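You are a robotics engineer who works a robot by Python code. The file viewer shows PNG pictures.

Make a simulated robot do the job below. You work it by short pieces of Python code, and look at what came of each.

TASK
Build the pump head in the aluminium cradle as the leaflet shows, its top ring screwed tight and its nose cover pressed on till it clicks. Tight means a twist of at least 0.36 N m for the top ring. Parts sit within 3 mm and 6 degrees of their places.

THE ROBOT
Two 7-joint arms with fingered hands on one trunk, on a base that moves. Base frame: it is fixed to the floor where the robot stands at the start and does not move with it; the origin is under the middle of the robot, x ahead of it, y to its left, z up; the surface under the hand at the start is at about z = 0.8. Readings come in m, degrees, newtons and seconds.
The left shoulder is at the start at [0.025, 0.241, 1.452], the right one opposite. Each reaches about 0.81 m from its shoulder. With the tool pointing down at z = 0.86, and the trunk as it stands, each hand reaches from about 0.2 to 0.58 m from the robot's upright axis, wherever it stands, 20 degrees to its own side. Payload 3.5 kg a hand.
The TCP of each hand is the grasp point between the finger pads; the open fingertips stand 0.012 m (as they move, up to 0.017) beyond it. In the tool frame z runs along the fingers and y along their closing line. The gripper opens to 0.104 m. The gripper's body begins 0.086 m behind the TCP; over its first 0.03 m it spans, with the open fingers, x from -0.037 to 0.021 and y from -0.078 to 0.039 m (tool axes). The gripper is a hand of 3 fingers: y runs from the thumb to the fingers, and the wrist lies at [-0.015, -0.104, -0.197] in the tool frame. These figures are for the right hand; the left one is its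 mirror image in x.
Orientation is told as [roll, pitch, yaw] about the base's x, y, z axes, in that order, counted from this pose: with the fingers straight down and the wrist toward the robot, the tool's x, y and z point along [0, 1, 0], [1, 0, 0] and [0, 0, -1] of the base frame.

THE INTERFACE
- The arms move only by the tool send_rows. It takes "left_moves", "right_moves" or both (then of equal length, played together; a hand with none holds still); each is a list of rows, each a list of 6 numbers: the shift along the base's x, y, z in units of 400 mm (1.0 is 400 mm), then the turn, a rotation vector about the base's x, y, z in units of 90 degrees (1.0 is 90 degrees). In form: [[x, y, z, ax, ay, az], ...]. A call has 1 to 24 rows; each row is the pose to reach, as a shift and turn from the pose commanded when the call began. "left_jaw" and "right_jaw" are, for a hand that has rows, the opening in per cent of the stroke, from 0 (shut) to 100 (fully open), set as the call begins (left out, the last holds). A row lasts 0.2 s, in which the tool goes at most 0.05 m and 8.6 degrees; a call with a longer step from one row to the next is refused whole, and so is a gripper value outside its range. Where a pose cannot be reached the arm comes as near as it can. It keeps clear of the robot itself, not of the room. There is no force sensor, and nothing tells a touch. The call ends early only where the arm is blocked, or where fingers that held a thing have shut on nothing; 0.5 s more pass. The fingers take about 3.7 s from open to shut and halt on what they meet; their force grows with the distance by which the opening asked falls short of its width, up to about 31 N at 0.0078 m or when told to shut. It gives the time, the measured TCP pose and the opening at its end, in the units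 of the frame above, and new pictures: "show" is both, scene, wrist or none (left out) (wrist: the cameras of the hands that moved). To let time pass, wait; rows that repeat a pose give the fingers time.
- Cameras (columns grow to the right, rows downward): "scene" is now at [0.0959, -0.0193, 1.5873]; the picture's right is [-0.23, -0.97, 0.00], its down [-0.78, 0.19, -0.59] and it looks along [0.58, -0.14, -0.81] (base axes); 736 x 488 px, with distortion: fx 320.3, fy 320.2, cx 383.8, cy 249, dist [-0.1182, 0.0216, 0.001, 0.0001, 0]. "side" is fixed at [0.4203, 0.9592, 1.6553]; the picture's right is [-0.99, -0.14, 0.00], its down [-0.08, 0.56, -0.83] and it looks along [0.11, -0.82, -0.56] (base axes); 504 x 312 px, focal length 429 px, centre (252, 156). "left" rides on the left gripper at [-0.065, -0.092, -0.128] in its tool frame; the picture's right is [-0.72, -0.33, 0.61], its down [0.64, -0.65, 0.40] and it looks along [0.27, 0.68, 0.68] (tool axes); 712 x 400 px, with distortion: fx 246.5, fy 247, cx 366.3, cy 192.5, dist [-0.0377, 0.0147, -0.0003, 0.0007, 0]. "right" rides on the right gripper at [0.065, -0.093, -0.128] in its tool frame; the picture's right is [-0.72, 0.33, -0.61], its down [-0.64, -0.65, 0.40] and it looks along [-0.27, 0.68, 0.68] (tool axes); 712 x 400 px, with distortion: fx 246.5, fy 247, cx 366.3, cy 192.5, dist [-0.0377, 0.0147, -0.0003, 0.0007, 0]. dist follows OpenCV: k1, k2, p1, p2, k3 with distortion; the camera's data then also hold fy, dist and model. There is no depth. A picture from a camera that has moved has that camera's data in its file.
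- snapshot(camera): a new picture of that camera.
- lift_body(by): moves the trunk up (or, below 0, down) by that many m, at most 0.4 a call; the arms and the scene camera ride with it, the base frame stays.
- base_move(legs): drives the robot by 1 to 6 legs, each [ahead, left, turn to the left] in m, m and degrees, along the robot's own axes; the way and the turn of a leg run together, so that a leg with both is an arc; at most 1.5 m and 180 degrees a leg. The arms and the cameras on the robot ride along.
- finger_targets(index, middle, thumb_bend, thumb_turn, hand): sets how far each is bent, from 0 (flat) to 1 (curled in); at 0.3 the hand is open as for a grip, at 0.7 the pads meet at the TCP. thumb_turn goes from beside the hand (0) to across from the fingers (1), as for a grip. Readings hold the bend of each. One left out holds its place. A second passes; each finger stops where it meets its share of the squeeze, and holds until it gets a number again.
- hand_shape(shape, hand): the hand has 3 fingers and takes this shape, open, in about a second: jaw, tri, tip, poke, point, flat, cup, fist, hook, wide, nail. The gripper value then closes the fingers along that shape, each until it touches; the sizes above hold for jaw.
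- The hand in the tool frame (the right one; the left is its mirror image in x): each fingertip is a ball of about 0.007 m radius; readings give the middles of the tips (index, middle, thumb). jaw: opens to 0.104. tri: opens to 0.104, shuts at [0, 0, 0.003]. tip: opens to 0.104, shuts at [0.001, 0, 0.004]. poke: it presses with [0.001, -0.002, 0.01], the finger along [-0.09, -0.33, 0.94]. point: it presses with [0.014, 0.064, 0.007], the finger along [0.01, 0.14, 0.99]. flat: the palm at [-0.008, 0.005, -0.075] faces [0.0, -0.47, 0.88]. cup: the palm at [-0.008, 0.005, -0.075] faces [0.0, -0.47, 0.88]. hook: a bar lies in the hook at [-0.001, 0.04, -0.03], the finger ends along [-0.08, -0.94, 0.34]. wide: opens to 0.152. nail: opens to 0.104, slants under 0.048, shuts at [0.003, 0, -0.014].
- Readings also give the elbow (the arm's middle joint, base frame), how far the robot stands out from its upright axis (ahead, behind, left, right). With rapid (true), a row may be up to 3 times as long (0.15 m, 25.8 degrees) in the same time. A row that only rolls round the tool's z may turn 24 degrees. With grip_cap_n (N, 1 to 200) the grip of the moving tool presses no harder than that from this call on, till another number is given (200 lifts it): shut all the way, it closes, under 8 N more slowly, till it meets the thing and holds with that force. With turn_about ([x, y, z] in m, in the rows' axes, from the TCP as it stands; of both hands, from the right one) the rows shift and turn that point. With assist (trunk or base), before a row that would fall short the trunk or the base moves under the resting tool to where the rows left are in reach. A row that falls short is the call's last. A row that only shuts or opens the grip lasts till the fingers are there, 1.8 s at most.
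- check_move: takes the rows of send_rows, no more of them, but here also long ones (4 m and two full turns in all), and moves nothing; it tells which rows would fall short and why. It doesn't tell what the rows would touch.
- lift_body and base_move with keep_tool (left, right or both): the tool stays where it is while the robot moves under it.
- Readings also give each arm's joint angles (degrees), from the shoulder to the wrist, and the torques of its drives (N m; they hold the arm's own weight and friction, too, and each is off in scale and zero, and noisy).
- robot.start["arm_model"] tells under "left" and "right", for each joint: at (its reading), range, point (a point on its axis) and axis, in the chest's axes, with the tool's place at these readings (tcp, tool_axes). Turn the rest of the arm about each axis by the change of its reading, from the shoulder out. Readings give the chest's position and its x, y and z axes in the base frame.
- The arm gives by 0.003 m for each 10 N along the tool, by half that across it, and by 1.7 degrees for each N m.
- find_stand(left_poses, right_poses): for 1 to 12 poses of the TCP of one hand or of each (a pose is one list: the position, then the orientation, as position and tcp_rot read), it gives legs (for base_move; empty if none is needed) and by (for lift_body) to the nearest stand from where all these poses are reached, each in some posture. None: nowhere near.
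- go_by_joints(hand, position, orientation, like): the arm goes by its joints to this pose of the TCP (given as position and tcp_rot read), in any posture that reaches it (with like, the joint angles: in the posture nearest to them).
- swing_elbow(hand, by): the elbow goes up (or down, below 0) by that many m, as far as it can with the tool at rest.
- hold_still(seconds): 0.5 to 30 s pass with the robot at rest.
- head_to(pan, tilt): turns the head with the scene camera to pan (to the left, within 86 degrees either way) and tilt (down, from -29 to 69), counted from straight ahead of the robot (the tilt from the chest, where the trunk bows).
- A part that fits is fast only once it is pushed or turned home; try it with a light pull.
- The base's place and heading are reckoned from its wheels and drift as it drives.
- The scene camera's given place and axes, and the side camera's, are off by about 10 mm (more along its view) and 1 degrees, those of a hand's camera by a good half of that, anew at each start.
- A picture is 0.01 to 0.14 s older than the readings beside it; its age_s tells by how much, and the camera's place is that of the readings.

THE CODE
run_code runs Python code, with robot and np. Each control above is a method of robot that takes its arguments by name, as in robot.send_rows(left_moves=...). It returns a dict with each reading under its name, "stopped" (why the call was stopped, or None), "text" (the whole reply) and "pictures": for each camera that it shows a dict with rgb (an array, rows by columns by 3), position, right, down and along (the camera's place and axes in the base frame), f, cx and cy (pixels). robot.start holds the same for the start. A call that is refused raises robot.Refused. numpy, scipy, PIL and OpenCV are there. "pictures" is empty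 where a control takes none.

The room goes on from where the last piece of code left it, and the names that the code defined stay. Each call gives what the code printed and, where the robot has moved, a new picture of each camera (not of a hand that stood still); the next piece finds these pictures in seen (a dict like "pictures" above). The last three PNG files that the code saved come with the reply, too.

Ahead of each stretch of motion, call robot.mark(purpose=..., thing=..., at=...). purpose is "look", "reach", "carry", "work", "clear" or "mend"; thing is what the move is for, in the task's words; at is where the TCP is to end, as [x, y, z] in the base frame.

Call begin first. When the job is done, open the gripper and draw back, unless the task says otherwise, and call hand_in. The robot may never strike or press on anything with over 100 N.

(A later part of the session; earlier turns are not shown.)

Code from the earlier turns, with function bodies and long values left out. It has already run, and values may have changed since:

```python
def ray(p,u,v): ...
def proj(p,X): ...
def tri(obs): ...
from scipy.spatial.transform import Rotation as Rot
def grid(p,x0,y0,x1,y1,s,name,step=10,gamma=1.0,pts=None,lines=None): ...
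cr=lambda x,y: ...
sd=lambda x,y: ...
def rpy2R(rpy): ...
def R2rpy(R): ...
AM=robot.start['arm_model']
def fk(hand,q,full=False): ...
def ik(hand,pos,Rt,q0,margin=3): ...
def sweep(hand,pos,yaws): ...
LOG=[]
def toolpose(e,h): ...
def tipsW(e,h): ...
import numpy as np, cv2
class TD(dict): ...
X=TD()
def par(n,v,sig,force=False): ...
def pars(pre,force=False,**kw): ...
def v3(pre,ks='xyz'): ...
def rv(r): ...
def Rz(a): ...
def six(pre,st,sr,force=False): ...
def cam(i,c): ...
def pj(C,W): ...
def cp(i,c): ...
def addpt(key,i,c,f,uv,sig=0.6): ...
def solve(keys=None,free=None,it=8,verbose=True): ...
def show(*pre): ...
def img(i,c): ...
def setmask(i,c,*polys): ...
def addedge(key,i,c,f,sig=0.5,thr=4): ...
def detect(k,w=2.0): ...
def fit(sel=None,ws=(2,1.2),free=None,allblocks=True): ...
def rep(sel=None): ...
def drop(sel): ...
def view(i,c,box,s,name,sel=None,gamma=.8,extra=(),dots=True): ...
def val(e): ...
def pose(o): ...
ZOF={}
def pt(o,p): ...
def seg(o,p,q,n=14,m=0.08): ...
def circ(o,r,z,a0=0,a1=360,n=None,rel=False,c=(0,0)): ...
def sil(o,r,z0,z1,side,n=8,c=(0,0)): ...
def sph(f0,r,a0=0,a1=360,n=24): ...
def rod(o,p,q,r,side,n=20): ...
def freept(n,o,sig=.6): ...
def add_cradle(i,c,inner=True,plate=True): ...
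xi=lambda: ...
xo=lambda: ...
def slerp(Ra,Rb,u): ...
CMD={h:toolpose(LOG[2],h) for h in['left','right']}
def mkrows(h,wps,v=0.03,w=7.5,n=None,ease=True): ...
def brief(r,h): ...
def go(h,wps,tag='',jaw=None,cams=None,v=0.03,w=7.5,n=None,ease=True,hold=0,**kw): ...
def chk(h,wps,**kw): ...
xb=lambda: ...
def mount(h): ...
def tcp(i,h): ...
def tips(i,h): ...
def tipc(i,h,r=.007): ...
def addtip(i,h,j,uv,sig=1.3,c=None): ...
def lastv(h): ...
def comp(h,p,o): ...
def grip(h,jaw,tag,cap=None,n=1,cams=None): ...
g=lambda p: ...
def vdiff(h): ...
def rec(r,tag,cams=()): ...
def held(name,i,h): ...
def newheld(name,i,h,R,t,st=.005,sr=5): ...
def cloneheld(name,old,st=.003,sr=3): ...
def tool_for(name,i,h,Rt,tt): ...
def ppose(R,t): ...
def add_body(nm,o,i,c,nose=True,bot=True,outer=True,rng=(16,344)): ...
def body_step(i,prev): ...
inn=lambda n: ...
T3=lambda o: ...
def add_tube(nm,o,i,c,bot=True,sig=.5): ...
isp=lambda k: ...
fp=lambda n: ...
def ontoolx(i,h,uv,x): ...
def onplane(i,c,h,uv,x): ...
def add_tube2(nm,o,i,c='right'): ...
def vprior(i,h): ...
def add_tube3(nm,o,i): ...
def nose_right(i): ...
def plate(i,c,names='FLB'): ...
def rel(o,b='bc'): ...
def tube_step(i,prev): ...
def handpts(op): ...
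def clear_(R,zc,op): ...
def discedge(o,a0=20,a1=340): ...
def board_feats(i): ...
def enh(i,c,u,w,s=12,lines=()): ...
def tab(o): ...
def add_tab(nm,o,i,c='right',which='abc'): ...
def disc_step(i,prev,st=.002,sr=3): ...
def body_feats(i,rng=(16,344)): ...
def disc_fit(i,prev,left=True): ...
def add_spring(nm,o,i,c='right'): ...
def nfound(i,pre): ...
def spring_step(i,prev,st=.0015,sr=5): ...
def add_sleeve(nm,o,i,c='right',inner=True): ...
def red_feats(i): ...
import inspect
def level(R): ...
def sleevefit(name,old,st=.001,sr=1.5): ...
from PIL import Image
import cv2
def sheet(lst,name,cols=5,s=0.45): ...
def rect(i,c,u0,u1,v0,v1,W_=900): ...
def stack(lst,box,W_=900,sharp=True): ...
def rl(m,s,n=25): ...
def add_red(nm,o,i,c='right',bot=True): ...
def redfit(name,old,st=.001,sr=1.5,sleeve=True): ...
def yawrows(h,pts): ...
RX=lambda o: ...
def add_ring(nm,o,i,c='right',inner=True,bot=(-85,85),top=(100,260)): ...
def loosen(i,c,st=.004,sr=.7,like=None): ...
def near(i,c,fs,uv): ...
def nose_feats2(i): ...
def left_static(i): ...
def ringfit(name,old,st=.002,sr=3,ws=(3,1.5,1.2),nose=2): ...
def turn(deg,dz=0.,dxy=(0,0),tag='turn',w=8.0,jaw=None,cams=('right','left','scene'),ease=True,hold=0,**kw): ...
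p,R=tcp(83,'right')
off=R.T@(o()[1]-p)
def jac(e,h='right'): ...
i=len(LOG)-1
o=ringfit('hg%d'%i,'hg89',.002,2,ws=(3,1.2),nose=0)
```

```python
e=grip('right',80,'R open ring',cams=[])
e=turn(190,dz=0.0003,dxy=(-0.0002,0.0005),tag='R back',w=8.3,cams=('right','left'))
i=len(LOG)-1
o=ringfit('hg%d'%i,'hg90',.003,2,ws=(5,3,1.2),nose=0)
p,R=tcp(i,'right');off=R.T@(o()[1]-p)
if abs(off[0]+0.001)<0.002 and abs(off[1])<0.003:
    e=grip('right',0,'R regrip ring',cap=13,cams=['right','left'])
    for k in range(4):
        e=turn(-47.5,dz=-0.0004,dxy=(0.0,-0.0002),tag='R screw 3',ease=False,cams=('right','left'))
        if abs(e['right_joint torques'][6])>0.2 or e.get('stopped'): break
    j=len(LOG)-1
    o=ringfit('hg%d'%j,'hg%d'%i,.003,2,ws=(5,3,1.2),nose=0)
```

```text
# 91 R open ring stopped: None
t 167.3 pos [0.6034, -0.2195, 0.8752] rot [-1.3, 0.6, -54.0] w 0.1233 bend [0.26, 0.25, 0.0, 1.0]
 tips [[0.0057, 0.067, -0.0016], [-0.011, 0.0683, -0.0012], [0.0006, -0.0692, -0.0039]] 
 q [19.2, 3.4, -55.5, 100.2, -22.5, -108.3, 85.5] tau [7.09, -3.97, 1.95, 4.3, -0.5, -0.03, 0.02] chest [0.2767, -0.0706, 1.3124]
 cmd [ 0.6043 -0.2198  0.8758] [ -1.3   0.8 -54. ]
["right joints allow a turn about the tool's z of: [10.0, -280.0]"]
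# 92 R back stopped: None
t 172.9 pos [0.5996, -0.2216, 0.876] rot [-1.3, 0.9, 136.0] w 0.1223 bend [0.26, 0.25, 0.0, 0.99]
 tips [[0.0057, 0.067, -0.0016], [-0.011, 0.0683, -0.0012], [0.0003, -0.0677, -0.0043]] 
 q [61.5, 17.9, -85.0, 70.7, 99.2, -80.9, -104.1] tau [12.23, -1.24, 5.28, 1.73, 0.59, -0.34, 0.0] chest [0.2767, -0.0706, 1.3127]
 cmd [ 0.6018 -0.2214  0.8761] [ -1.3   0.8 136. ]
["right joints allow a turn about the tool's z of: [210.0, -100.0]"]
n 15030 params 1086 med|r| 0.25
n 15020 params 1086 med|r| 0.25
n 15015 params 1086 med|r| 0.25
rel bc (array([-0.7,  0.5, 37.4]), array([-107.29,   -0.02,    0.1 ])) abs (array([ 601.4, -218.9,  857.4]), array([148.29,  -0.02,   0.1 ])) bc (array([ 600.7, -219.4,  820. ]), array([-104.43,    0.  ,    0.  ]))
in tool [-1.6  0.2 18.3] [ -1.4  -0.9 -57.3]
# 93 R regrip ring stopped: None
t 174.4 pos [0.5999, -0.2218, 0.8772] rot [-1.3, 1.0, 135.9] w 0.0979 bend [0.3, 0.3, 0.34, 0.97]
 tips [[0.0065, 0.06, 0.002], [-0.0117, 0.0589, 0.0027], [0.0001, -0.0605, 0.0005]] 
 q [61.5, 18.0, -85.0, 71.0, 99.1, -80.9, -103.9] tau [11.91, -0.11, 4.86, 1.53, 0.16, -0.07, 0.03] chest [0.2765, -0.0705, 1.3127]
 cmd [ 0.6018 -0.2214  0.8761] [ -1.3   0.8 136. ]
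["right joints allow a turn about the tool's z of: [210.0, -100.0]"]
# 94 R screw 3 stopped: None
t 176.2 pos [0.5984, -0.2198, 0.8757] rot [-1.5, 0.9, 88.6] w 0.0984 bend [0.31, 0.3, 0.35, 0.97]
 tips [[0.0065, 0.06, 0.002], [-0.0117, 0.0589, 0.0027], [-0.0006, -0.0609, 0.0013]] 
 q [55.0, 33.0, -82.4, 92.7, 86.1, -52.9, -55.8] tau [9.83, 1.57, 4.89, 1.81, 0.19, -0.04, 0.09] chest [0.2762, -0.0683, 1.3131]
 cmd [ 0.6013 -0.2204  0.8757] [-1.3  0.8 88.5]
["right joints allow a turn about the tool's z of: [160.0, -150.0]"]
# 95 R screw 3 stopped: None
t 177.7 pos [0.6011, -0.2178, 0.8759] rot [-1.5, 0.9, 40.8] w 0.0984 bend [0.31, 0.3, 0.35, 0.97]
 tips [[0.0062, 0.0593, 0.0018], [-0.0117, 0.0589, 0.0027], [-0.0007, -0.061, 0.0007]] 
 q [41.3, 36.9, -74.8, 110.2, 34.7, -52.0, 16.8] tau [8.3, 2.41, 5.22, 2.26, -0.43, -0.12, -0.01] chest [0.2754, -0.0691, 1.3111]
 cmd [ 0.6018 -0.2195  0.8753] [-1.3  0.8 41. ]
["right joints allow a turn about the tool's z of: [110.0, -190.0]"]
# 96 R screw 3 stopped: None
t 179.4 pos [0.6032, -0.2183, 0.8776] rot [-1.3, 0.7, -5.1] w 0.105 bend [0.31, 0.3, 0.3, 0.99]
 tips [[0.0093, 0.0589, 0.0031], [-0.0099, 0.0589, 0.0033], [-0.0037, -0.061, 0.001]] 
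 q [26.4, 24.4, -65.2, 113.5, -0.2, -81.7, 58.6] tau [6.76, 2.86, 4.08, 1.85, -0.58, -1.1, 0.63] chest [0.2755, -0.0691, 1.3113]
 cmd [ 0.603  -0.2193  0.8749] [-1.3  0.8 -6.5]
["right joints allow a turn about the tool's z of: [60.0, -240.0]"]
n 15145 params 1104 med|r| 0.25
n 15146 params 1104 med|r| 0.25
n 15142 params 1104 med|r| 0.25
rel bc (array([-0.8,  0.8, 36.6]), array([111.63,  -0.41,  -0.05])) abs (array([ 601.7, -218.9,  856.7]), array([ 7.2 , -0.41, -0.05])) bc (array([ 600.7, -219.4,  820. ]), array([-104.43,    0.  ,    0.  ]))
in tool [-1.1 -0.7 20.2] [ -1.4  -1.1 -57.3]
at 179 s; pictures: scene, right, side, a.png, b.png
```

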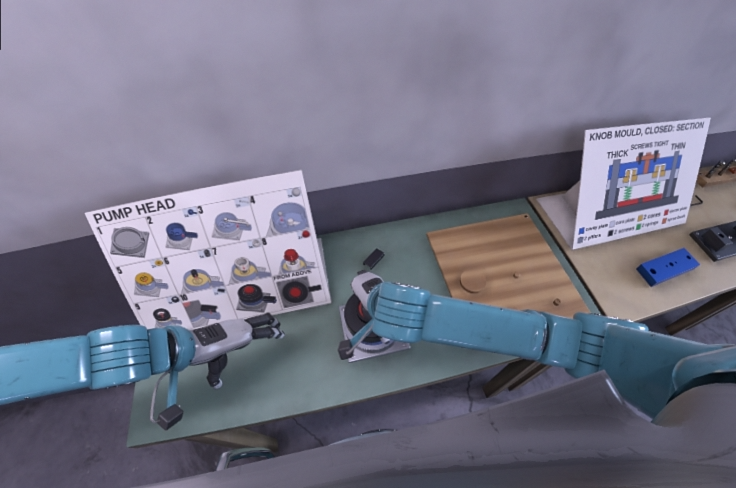

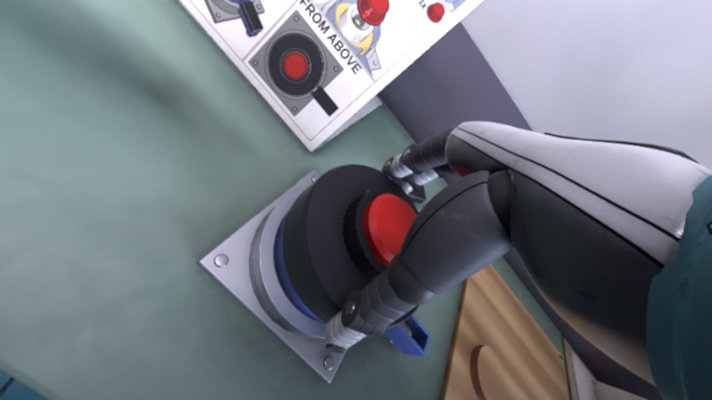

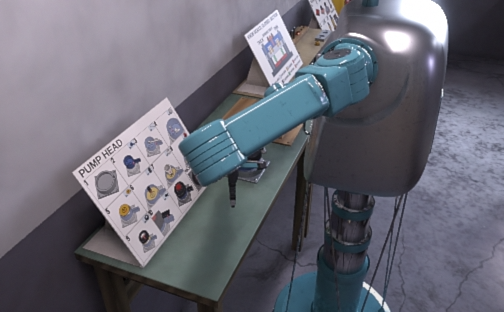

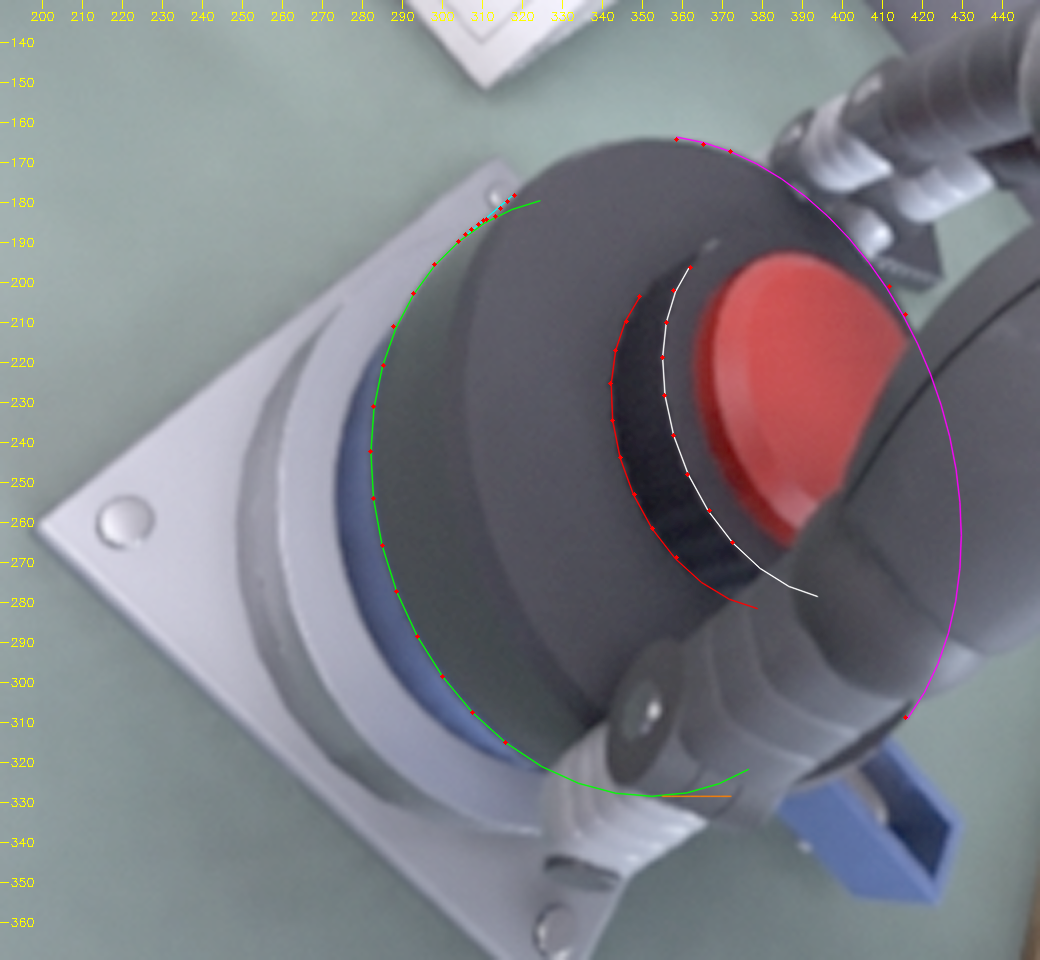

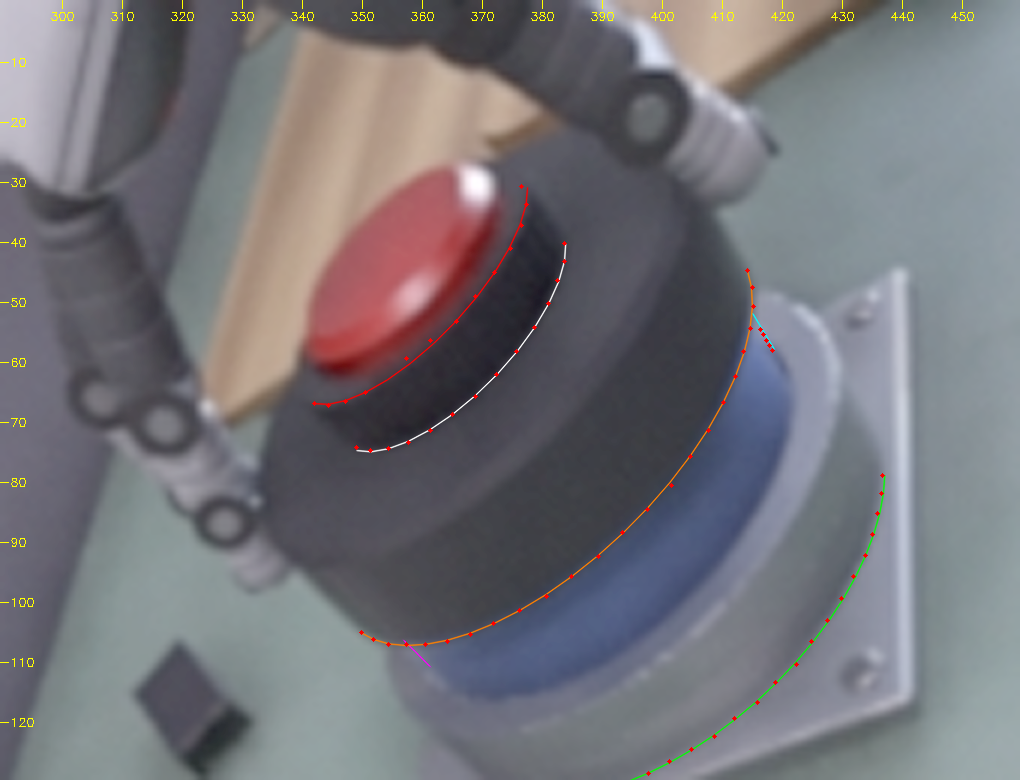

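```python
def crops(lst,name,w=40,s=6,cols=3,gamma=0.5,P=None,extra=()):
    T=[]
    for k,c in lst:
        u,v=np.array(pj(cam(k,c),np.array([P if P is not None else [0.764,-0.298,0.806]])))[0]
        x0,y0=int(u-w),int(v-w)
        a=np.array(LOG[k]['pictures'][c]['rgb'],np.uint8);a=cv2.copyMakeBorder(a,200,200,200,200,cv2.BORDER_CONSTANT)
        a=a[y0+200:y0+200+2*w,x0+200:x0+200+2*w]
        a=cv2.resize(a,None,fx=s,fy=s,interpolation=cv2.INTER_CUBIC);a=(255*(a/255.)**gamma).astype(np.uint8).copy()
        for f in extra:
            W_=f(cam(k,c)) if len(inspect.signature(f).parameters) else f()
            uv=(np.array(pj(cam(k,c),W_))-[x0,y0]+0.5)*s-0.5
            cv2.polylines(a,[np.round(uv*16).astype(np.int32)],False,(0,255,0),1,cv2.LINE_AA,4)
        cv2.putText(a,f'{k}{c[0]} {x0},{y0}',(3,16),0,0.6,(255,255,0),1);T.append(a)
    while len(T)%cols: T.append(T[0]*0)
    Image.fromarray(np.vstack([np.hstack(T[r:r+cols]) for r in range(0,len(T),cols)])).save(name)
crops([(80,'right'),(81,'right'),(63,'right'),(10,'left'),(86,'right'),(94,'right'),(14,'right'),(69,'right'),(96,'left')],'a.png')
Image.fromarray(np.hstack([rect(82,'right',0.74,1.0,0.70,1.0,700),rect(90,'right',0.74,1.0,0.70,1.0,700)])).save('b.png')
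Image.fromarray(np.vstack([rect(k,c,0.0,0.76,0.66,1.0,1400) for k,c in [(96,'left'),(3,'left'),(1,'scene')]])).save('c.png')
```

```text
at 179 s; pictures: a.png, b.png, c.png
```

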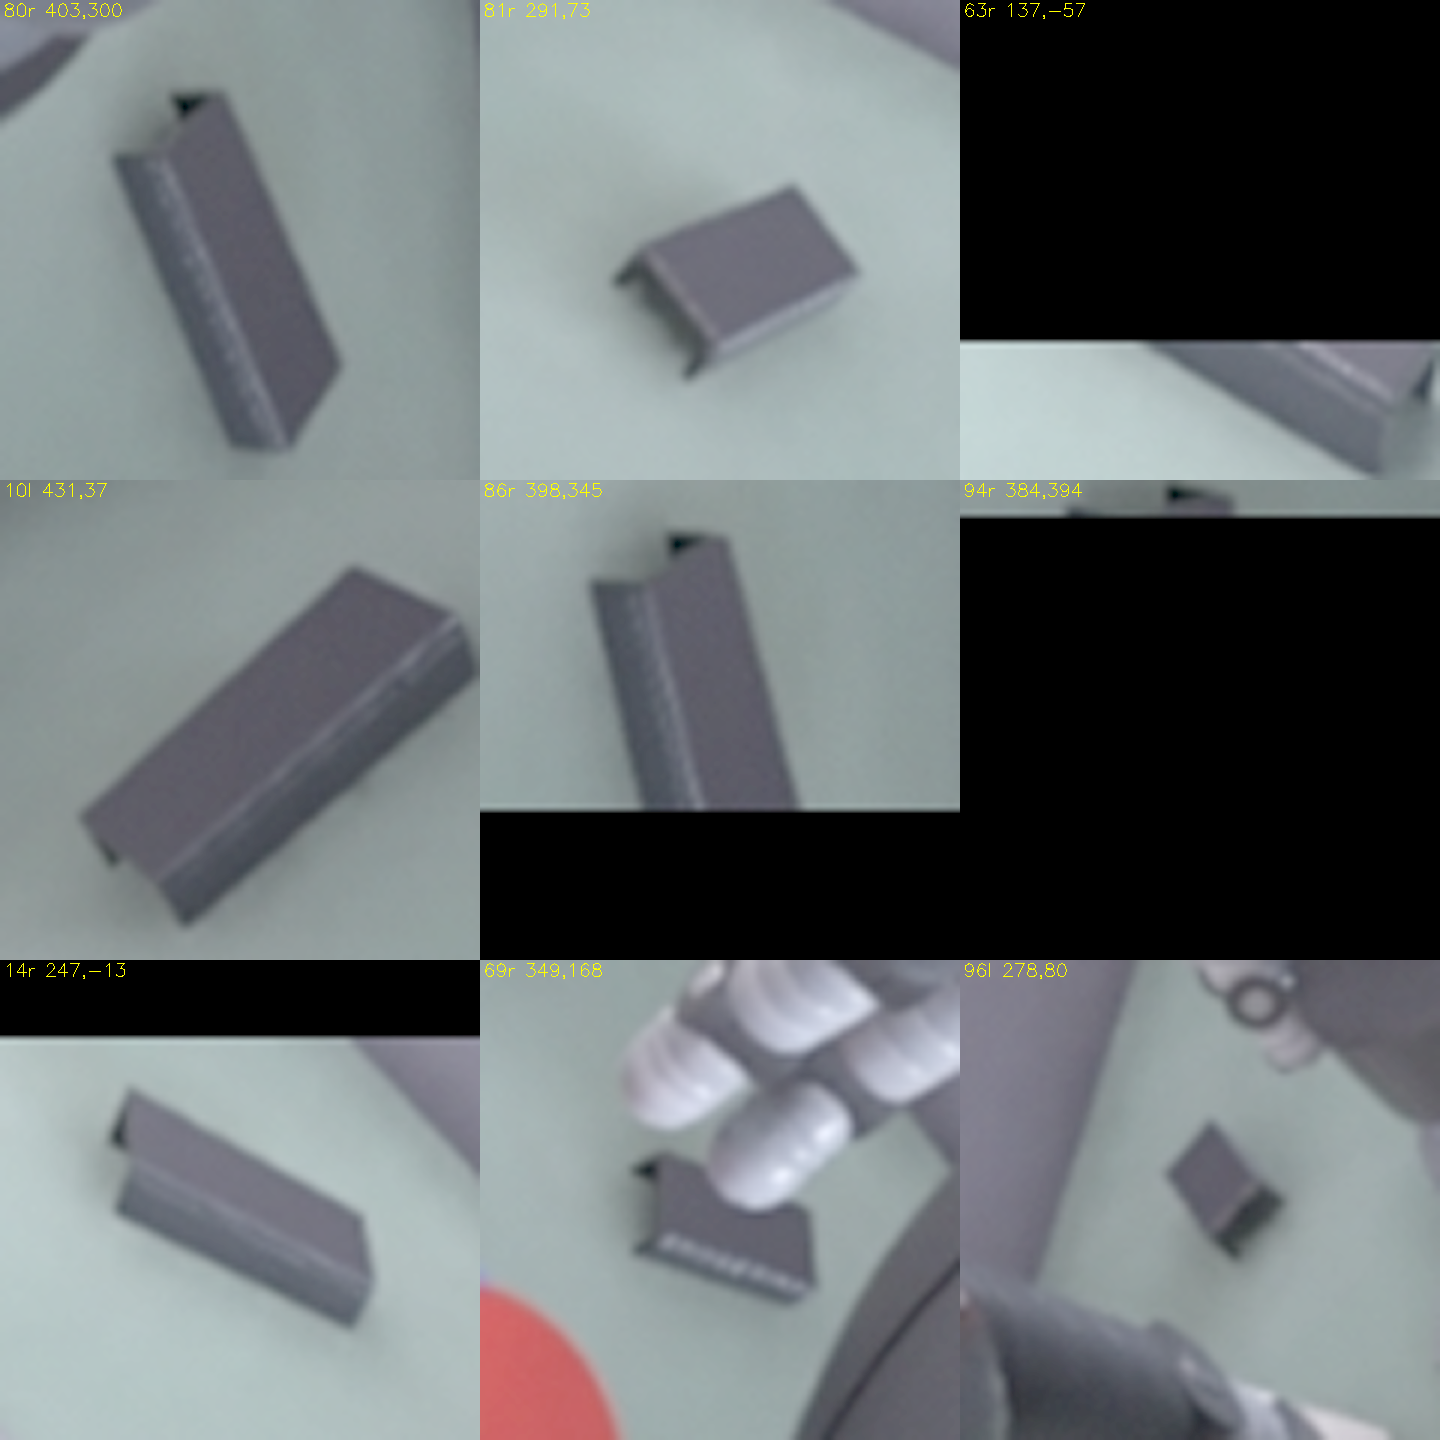

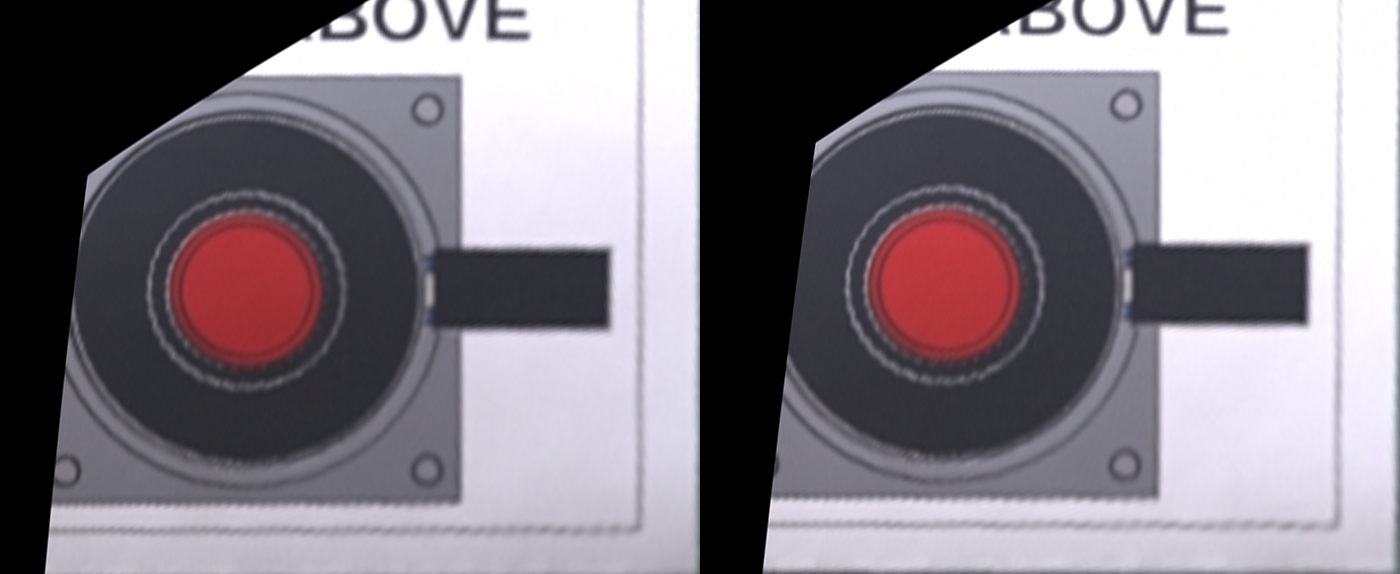

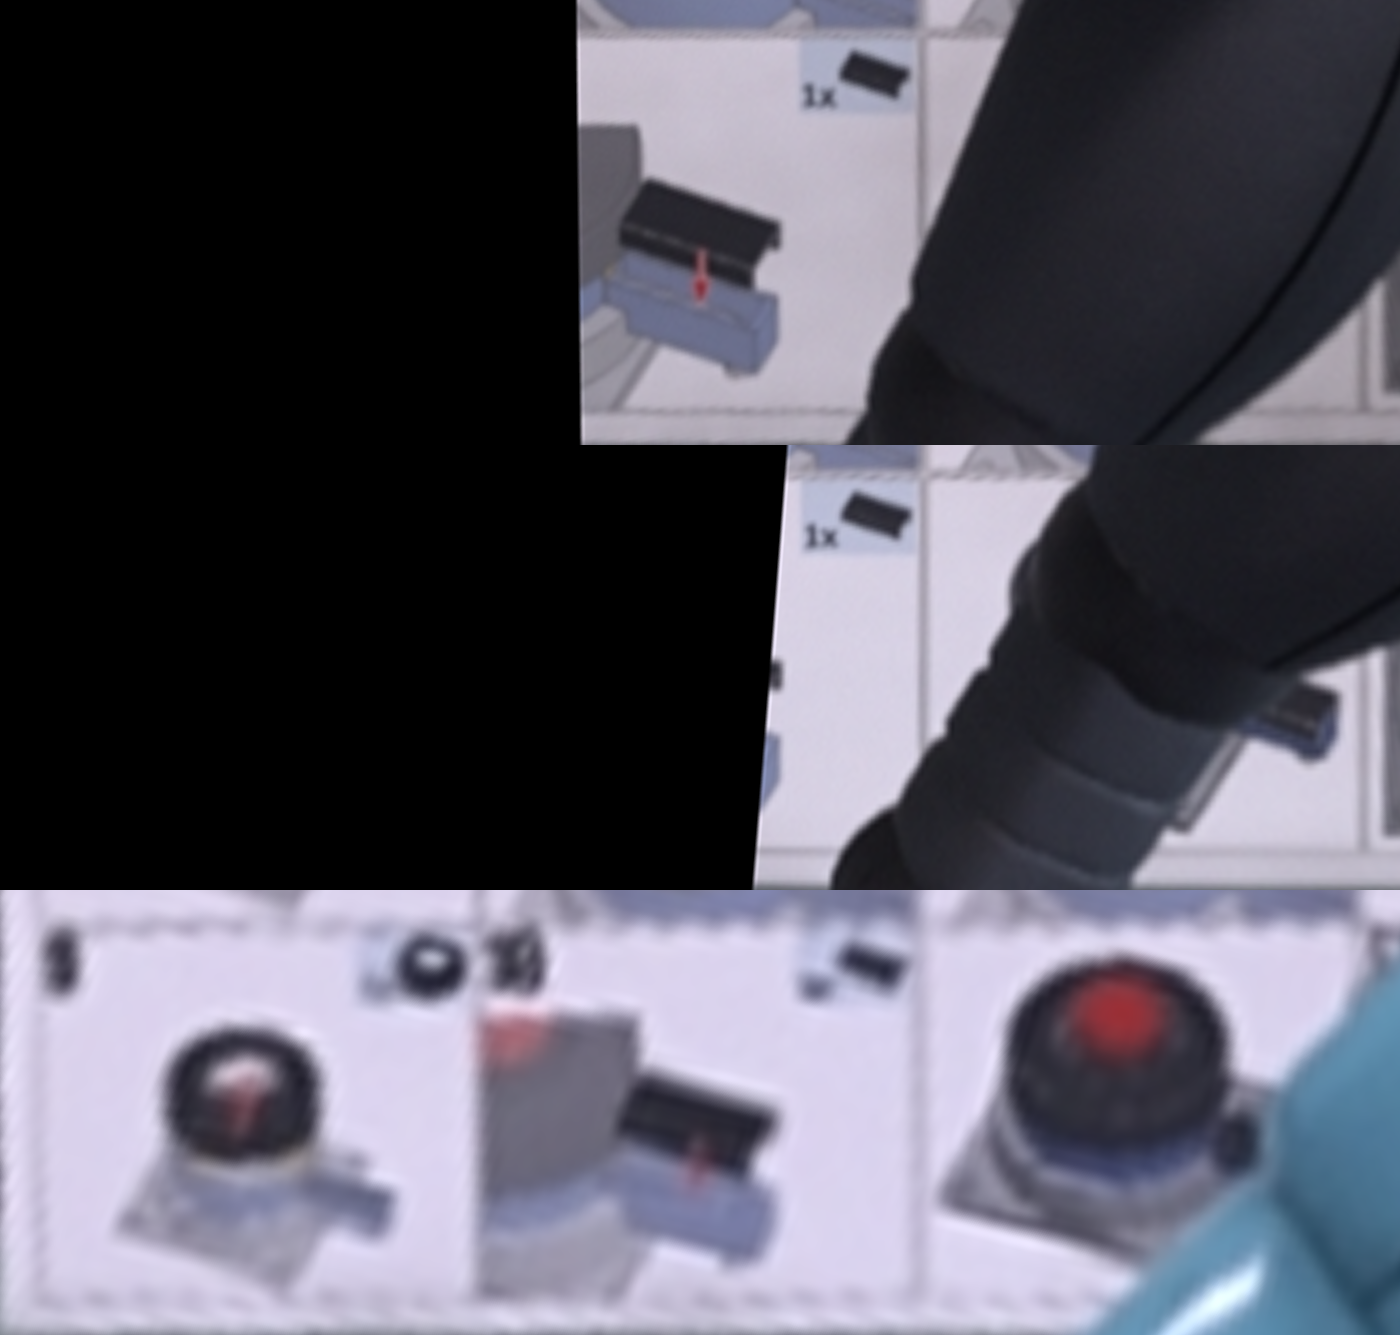

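```python
pars('cv',x=(0.762,.01),y=(-0.299,.01),c=(np.radians(-64),.2));ZOF['cv']='T.z'
pars('V',L=(0.0265,.002),w=(0.0115,.002),h=(0.011,.002),wt=(0.0108,.002))
def q(k,c,x0,y0,px,py,col,row): return (k,c,(x0+(px-480*col+0.5)/6-0.5,y0+(py-480*row+0.5)/6-0.5))
# local +x = toward -y base (far end), local +y = toward +x base (wall side)
obs={('-V.L','-V.w',0):[q(80,'right',403,300,112,156,0,0),q(81,'right',291,73,686,380,1,0),q(10,'left',431,37,185,928,0,1),q(14,'right',247,-13,116,1212,0,2),q(69,'right',349,168,633,1251,1,2)],
('-V.L','V.w',0):[q(80,'right',403,300,170,94,0,0),q(81,'right',291,73,614,281,1,0),q(14,'right',247,-13,110,1138,0,2),q(69,'right',349,168,632,1169,1,2)],
('V.L','-V.w',0):[q(80,'right',403,300,231,447,0,0),q(63,'right',137,-57,1385,478,2,0),q(10,'left',431,37,478,676,0,1),q(14,'right',247,-13,353,1329,0,2),q(69,'right',349,168,792,1305,1,2)],
('V.L','V.wt','V.h'):[q(80,'right',403,300,343,363,0,0),q(81,'right',291,73,795,184,1,0),q(10,'left',431,37,353,566,0,1),q(14,'right',247,-13,363,1214,0,2),q(69,'right',349,168,808,1208,1,2)],
('-V.L','V.wt','V.h'):[q(80,'right',403,300,222,91,0,0),q(10,'left',431,37,80,817,0,1),q(14,'right',247,-13,130,1087,0,2)]}
for n_,(P_,L_) in enumerate(obs.items()):
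    for k,c,uv in L_: addpt('cvp%d'%n_,k,c,pt('cv',P_),uv,sig=.6)
solve();show('cv','V','T');rep(lambda k:k[2].startswith('cvp'))
def boxf(o):
    E_=[]
    for s in('','-'):
        E_+=[seg(o,('-V.L',s+'V.w',0),('V.L',s+'V.w',0),4,0),seg(o,('-V.L',s+'V.wt','V.h'),('V.L',s+'V.wt','V.h'),4,0),seg(o,(s+'V.L','-V.wt','V.h'),(s+'V.L','V.wt','V.h'),4,0)]
        for t in('','-'): E_.append(seg(o,(s+'V.L',t+'V.w',0),(s+'V.L',t+'V.w',0.009),4,0))
    return E_
crops([(80,'right'),(81,'right'),(63,'right'),(10,'left'),(14,'right'),(96,'left')],'a.png',extra=boxf('cv'))
```

```text
n 15186 params 1111 med|r| 0.25
cv x=757.65(0.46) y=-300.26(0.29) c=-65.11(0.49)
V L=26.64(0.17) w=11.73(0.30) h=11.83(0.52) wt=11.95(0.67)
T z=799.88(0.40)
(80, 'right', 'cvp0') 2 mean 0.16 rms 0.30
(81, 'right', 'cvp0') 2 mean -0.14 rms 0.22
(10, 'left', 'cvp0') 2 mean -0.29 rms 0.31
(14, 'right', 'cvp0') 2 mean 0.34 rms 0.57
(69, 'right', 'cvp0') 2 mean 0.12 rms 0.16
(80, 'right', 'cvp1') 2 mean 0.19 rms 0.32
(81, 'right', 'cvp1') 2 mean -0.07 rms 0.31
(14, 'right', 'cvp1') 2 mean 0.35 rms 0.64
(69, 'right', 'cvp1') 2 mean -0.15 rms 0.15
(80, 'right', 'cvp2') 2 mean -0.10 rms 0.30
(63, 'right', 'cvp2') 2 mean 0.06 rms 1.07
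(10, 'left', 'cvp2') 2 mean -0.64 rms 0.64
(14, 'right', 'cvp2') 2 mean 0.21 rms 0.33
(69, 'right', 'cvp2') 2 mean -0.49 rms 0.61
(80, 'right', 'cvp3') 2 mean 0.12 rms 0.29
(81, 'right', 'cvp3') 2 mean -0.13 rms 0.13
(10, 'left', 'cvp3') 2 mean -0.23 rms 0.23
(14, 'right', 'cvp3') 2 mean 0.50 rms 0.61
(69, 'right', 'cvp3') 2 mean 0.33 rms 0.42
(80, 'right', 'cvp4') 2 mean -0.03 rms 0.15
(10, 'left', 'cvp4') 2 mean -0.19 rms 0.26
(14, 'right', 'cvp4') 2 mean 0.25 rms 0.58
at 179 s; pictures: a.png
```

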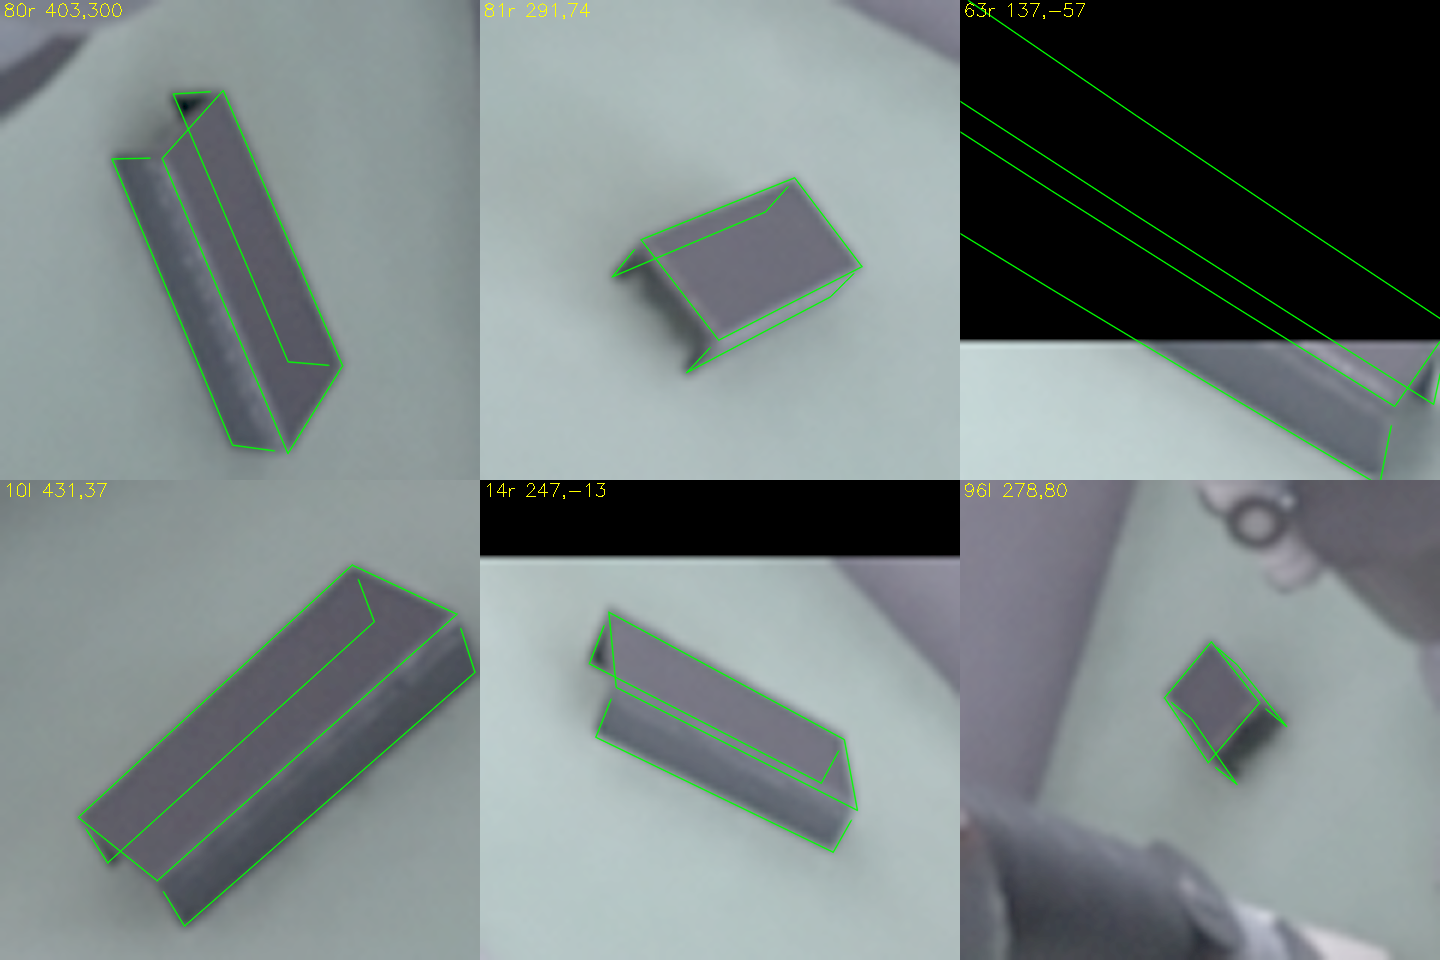

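```python
robot.mark(purpose='clear',thing='top ring',at=[0.605,-0.221,0.92])
e=grip('right',79,'R release ring',cams=['right','left'])
d=np.array(LOG[96]['right_joint torques'])-np.array(e['right_joint torques'])
J=jac(LOG[96]);w_=1/np.array([.5,.5,.4,.4,.1,.1,.05])
print('wrench',np.round(np.linalg.lstsq(J*w_[:,None],d*w_,rcond=None)[0],2))
Rv,tv=pose('cv');yawv=np.degrees(X['cv.c'])+90
Rg=rpy2R([0,0,yawv]);pg=tv+[0,0,0.0122]-Rg@np.array([-0.0005,-0.001,0])
p0=CMD['right'][0]
chk('right',[(p0+[0,0,0.04],[0,0,-4]),(p0*0.6+pg*0.4+[0,0,0.07],[0,0,10]),(pg+[0,0,0.02],Rg),(pg,Rg)])
view(97,'right',(190,130,450,390),4,'a.png',gamma=0.7)
```

```text
# 97 R release ring stopped: None
t 180.8 pos [0.6016, -0.2197, 0.874] rot [-1.3, 0.6, -6.7] w 0.1203 bend [0.26, 0.25, 0.03, 0.98]
 tips [[0.0062, 0.0672, -0.0018], [-0.0108, 0.0681, -0.0011], [-0.0011, -0.0685, -0.0025]] 
 q [26.0, 24.1, -65.0, 113.1, -1.1, -82.3, 59.7] tau [7.8, -1.49, 3.95, 4.7, -0.41, 0.25, 0.0] chest [0.2756, -0.0695, 1.3112]
 cmd [ 0.603  -0.2193  0.8749] [-1.3  0.8 -6.5]
["right joints allow a turn about the tool's z of: [60.0, -240.0]"]
wrench [-2.19 -6.72 -5.32  0.71 -0.49 -0.59]
every row is in reach
right fingertips at the last pose, as now bent (base frame): [[0.814, -0.265, 0.814], [0.823, -0.28, 0.813], [0.695, -0.329, 0.815]]
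at 181 s; pictures: scene, right, side, a.png
```

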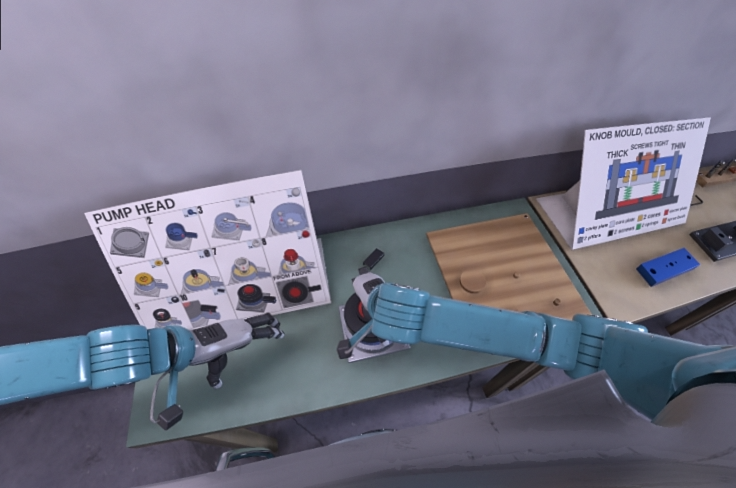

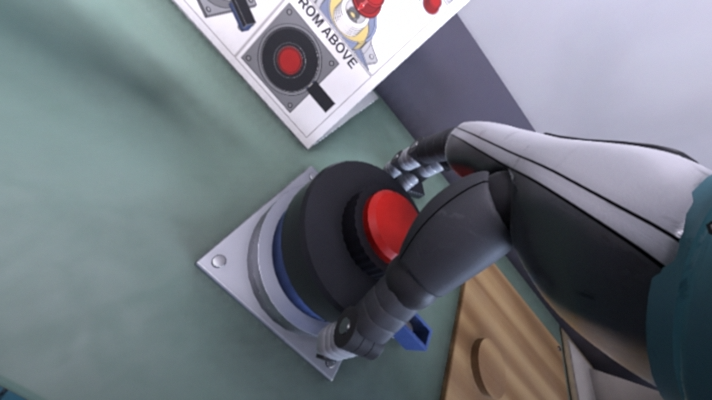

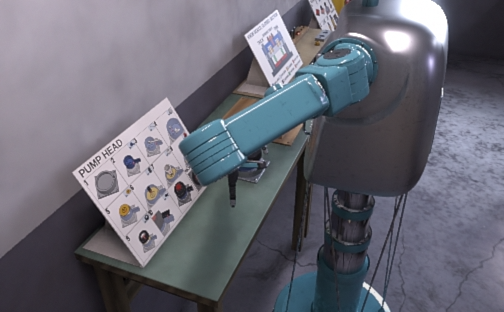

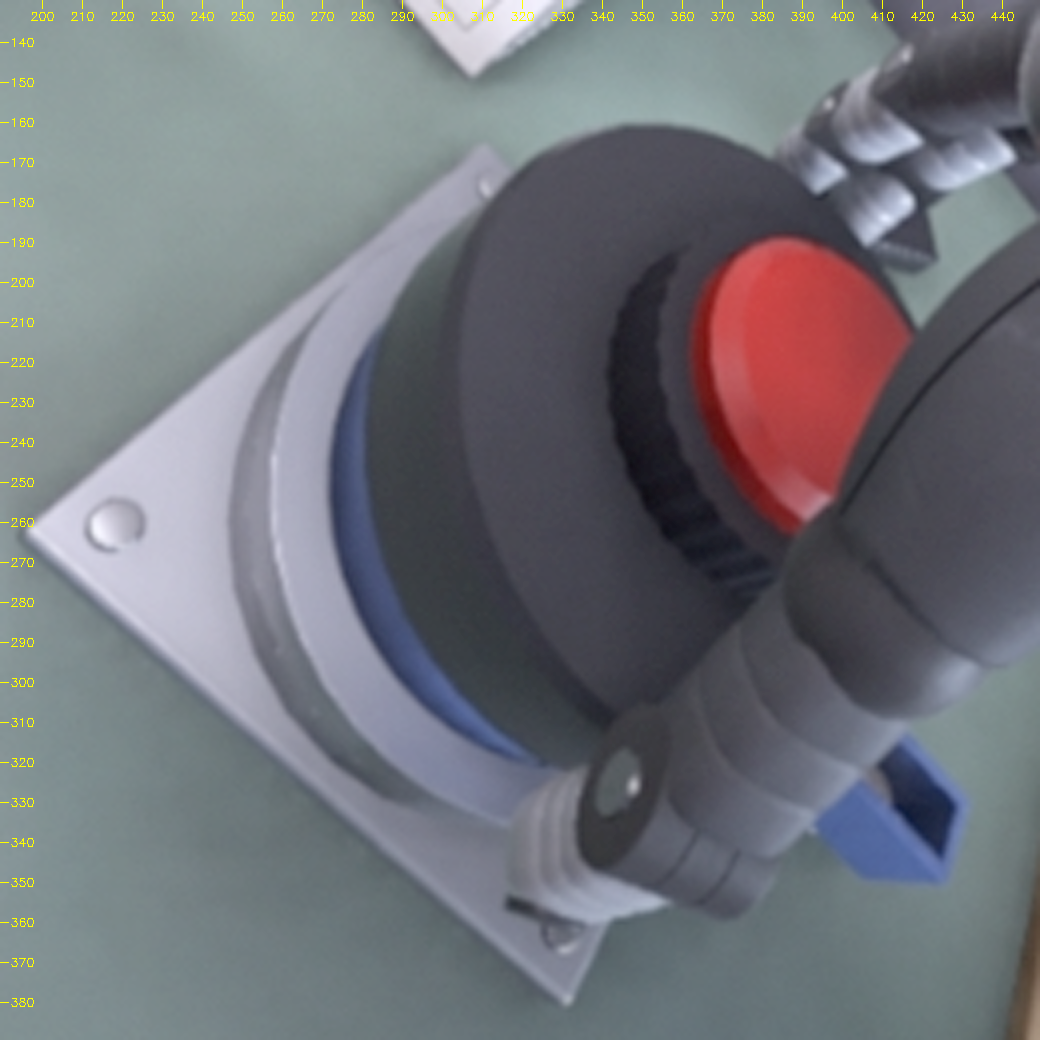

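```python
e=go('right',[(p0+[0.0005,-0.001,0.034],[0,0,-5])],'R off ring',cams=['right','left'],v=0.02)
robot.mark(purpose='reach',thing='nose cover',at=[float(x) for x in pg])
p1=CMD['right'][0]
e=go('right',[(np.r_[(p1*0.9+pg*0.1)[:2],0.927],[0,0,-2]),(np.r_[(p1*0.42+pg*0.58)[:2],0.922],[0,0,12]),(pg+[-0.004,0.002,0.055],[0,0,23]),(pg+[0.001,0,0.02],Rg)],'R above cover',jaw=27,cams=['right','left','scene'],v=0.022)
i=len(LOG)-1
view(i,'right',(280,170,430,320),7,'a.png',gamma=0.6,extra=boxf('cv'))
view(i,'left',(270,0,460,160),6,'b.png',gamma=0.6,extra=boxf('cv'))
```

```text
# 98 R off ring stopped: None
t 181.8 pos [0.6011, -0.2207, 0.9093] rot [-0.3, 0.1, -4.9] w 0.1219 bend [0.26, 0.25, 0.03, 0.99]
 tips [[0.0057, 0.0677, -0.0024], [-0.0108, 0.0681, -0.0011], [-0.001, -0.0673, -0.0044]] 
 q [27.4, 25.5, -62.9, 119.2, 2.4, -85.7, 57.4] tau [8.14, -0.85, 3.75, 4.43, -0.4, 0.14, -0.04] chest [0.2756, -0.0695, 1.3112]
 cmd [ 0.6035 -0.2203  0.9089] [ 0.  0. -5.]
["right joints allow a turn about the tool's z of: [50.0, -240.0]"]
# 99 R above cover stopped: None
t 184.7 pos [0.7572, -0.3007, 0.8292] rot [0.0, 0.0, 24.9] w 0.041 bend [0.54, 0.55, 0.54, 1.0]
 tips [[0.0059, 0.0274, 0.0045], [-0.0111, 0.027, 0.0044], [0.0005, -0.0292, 0.003]] 
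 q [46.6, 20.6, -62.7, 64.3, 50.2, -40.5, -3.4] tau [12.19, -0.15, 4.42, 3.24, 0.02, 0.5, 0.02] chest [0.2755, -0.0696, 1.3113]
 cmd [ 0.7594 -0.2994  0.8321] [ 0.   0.  24.9]
["right joints allow a turn about the tool's z of: [100.0, -40.0]"]
at 185 s; pictures: scene, right, side, a.png, b.png
```

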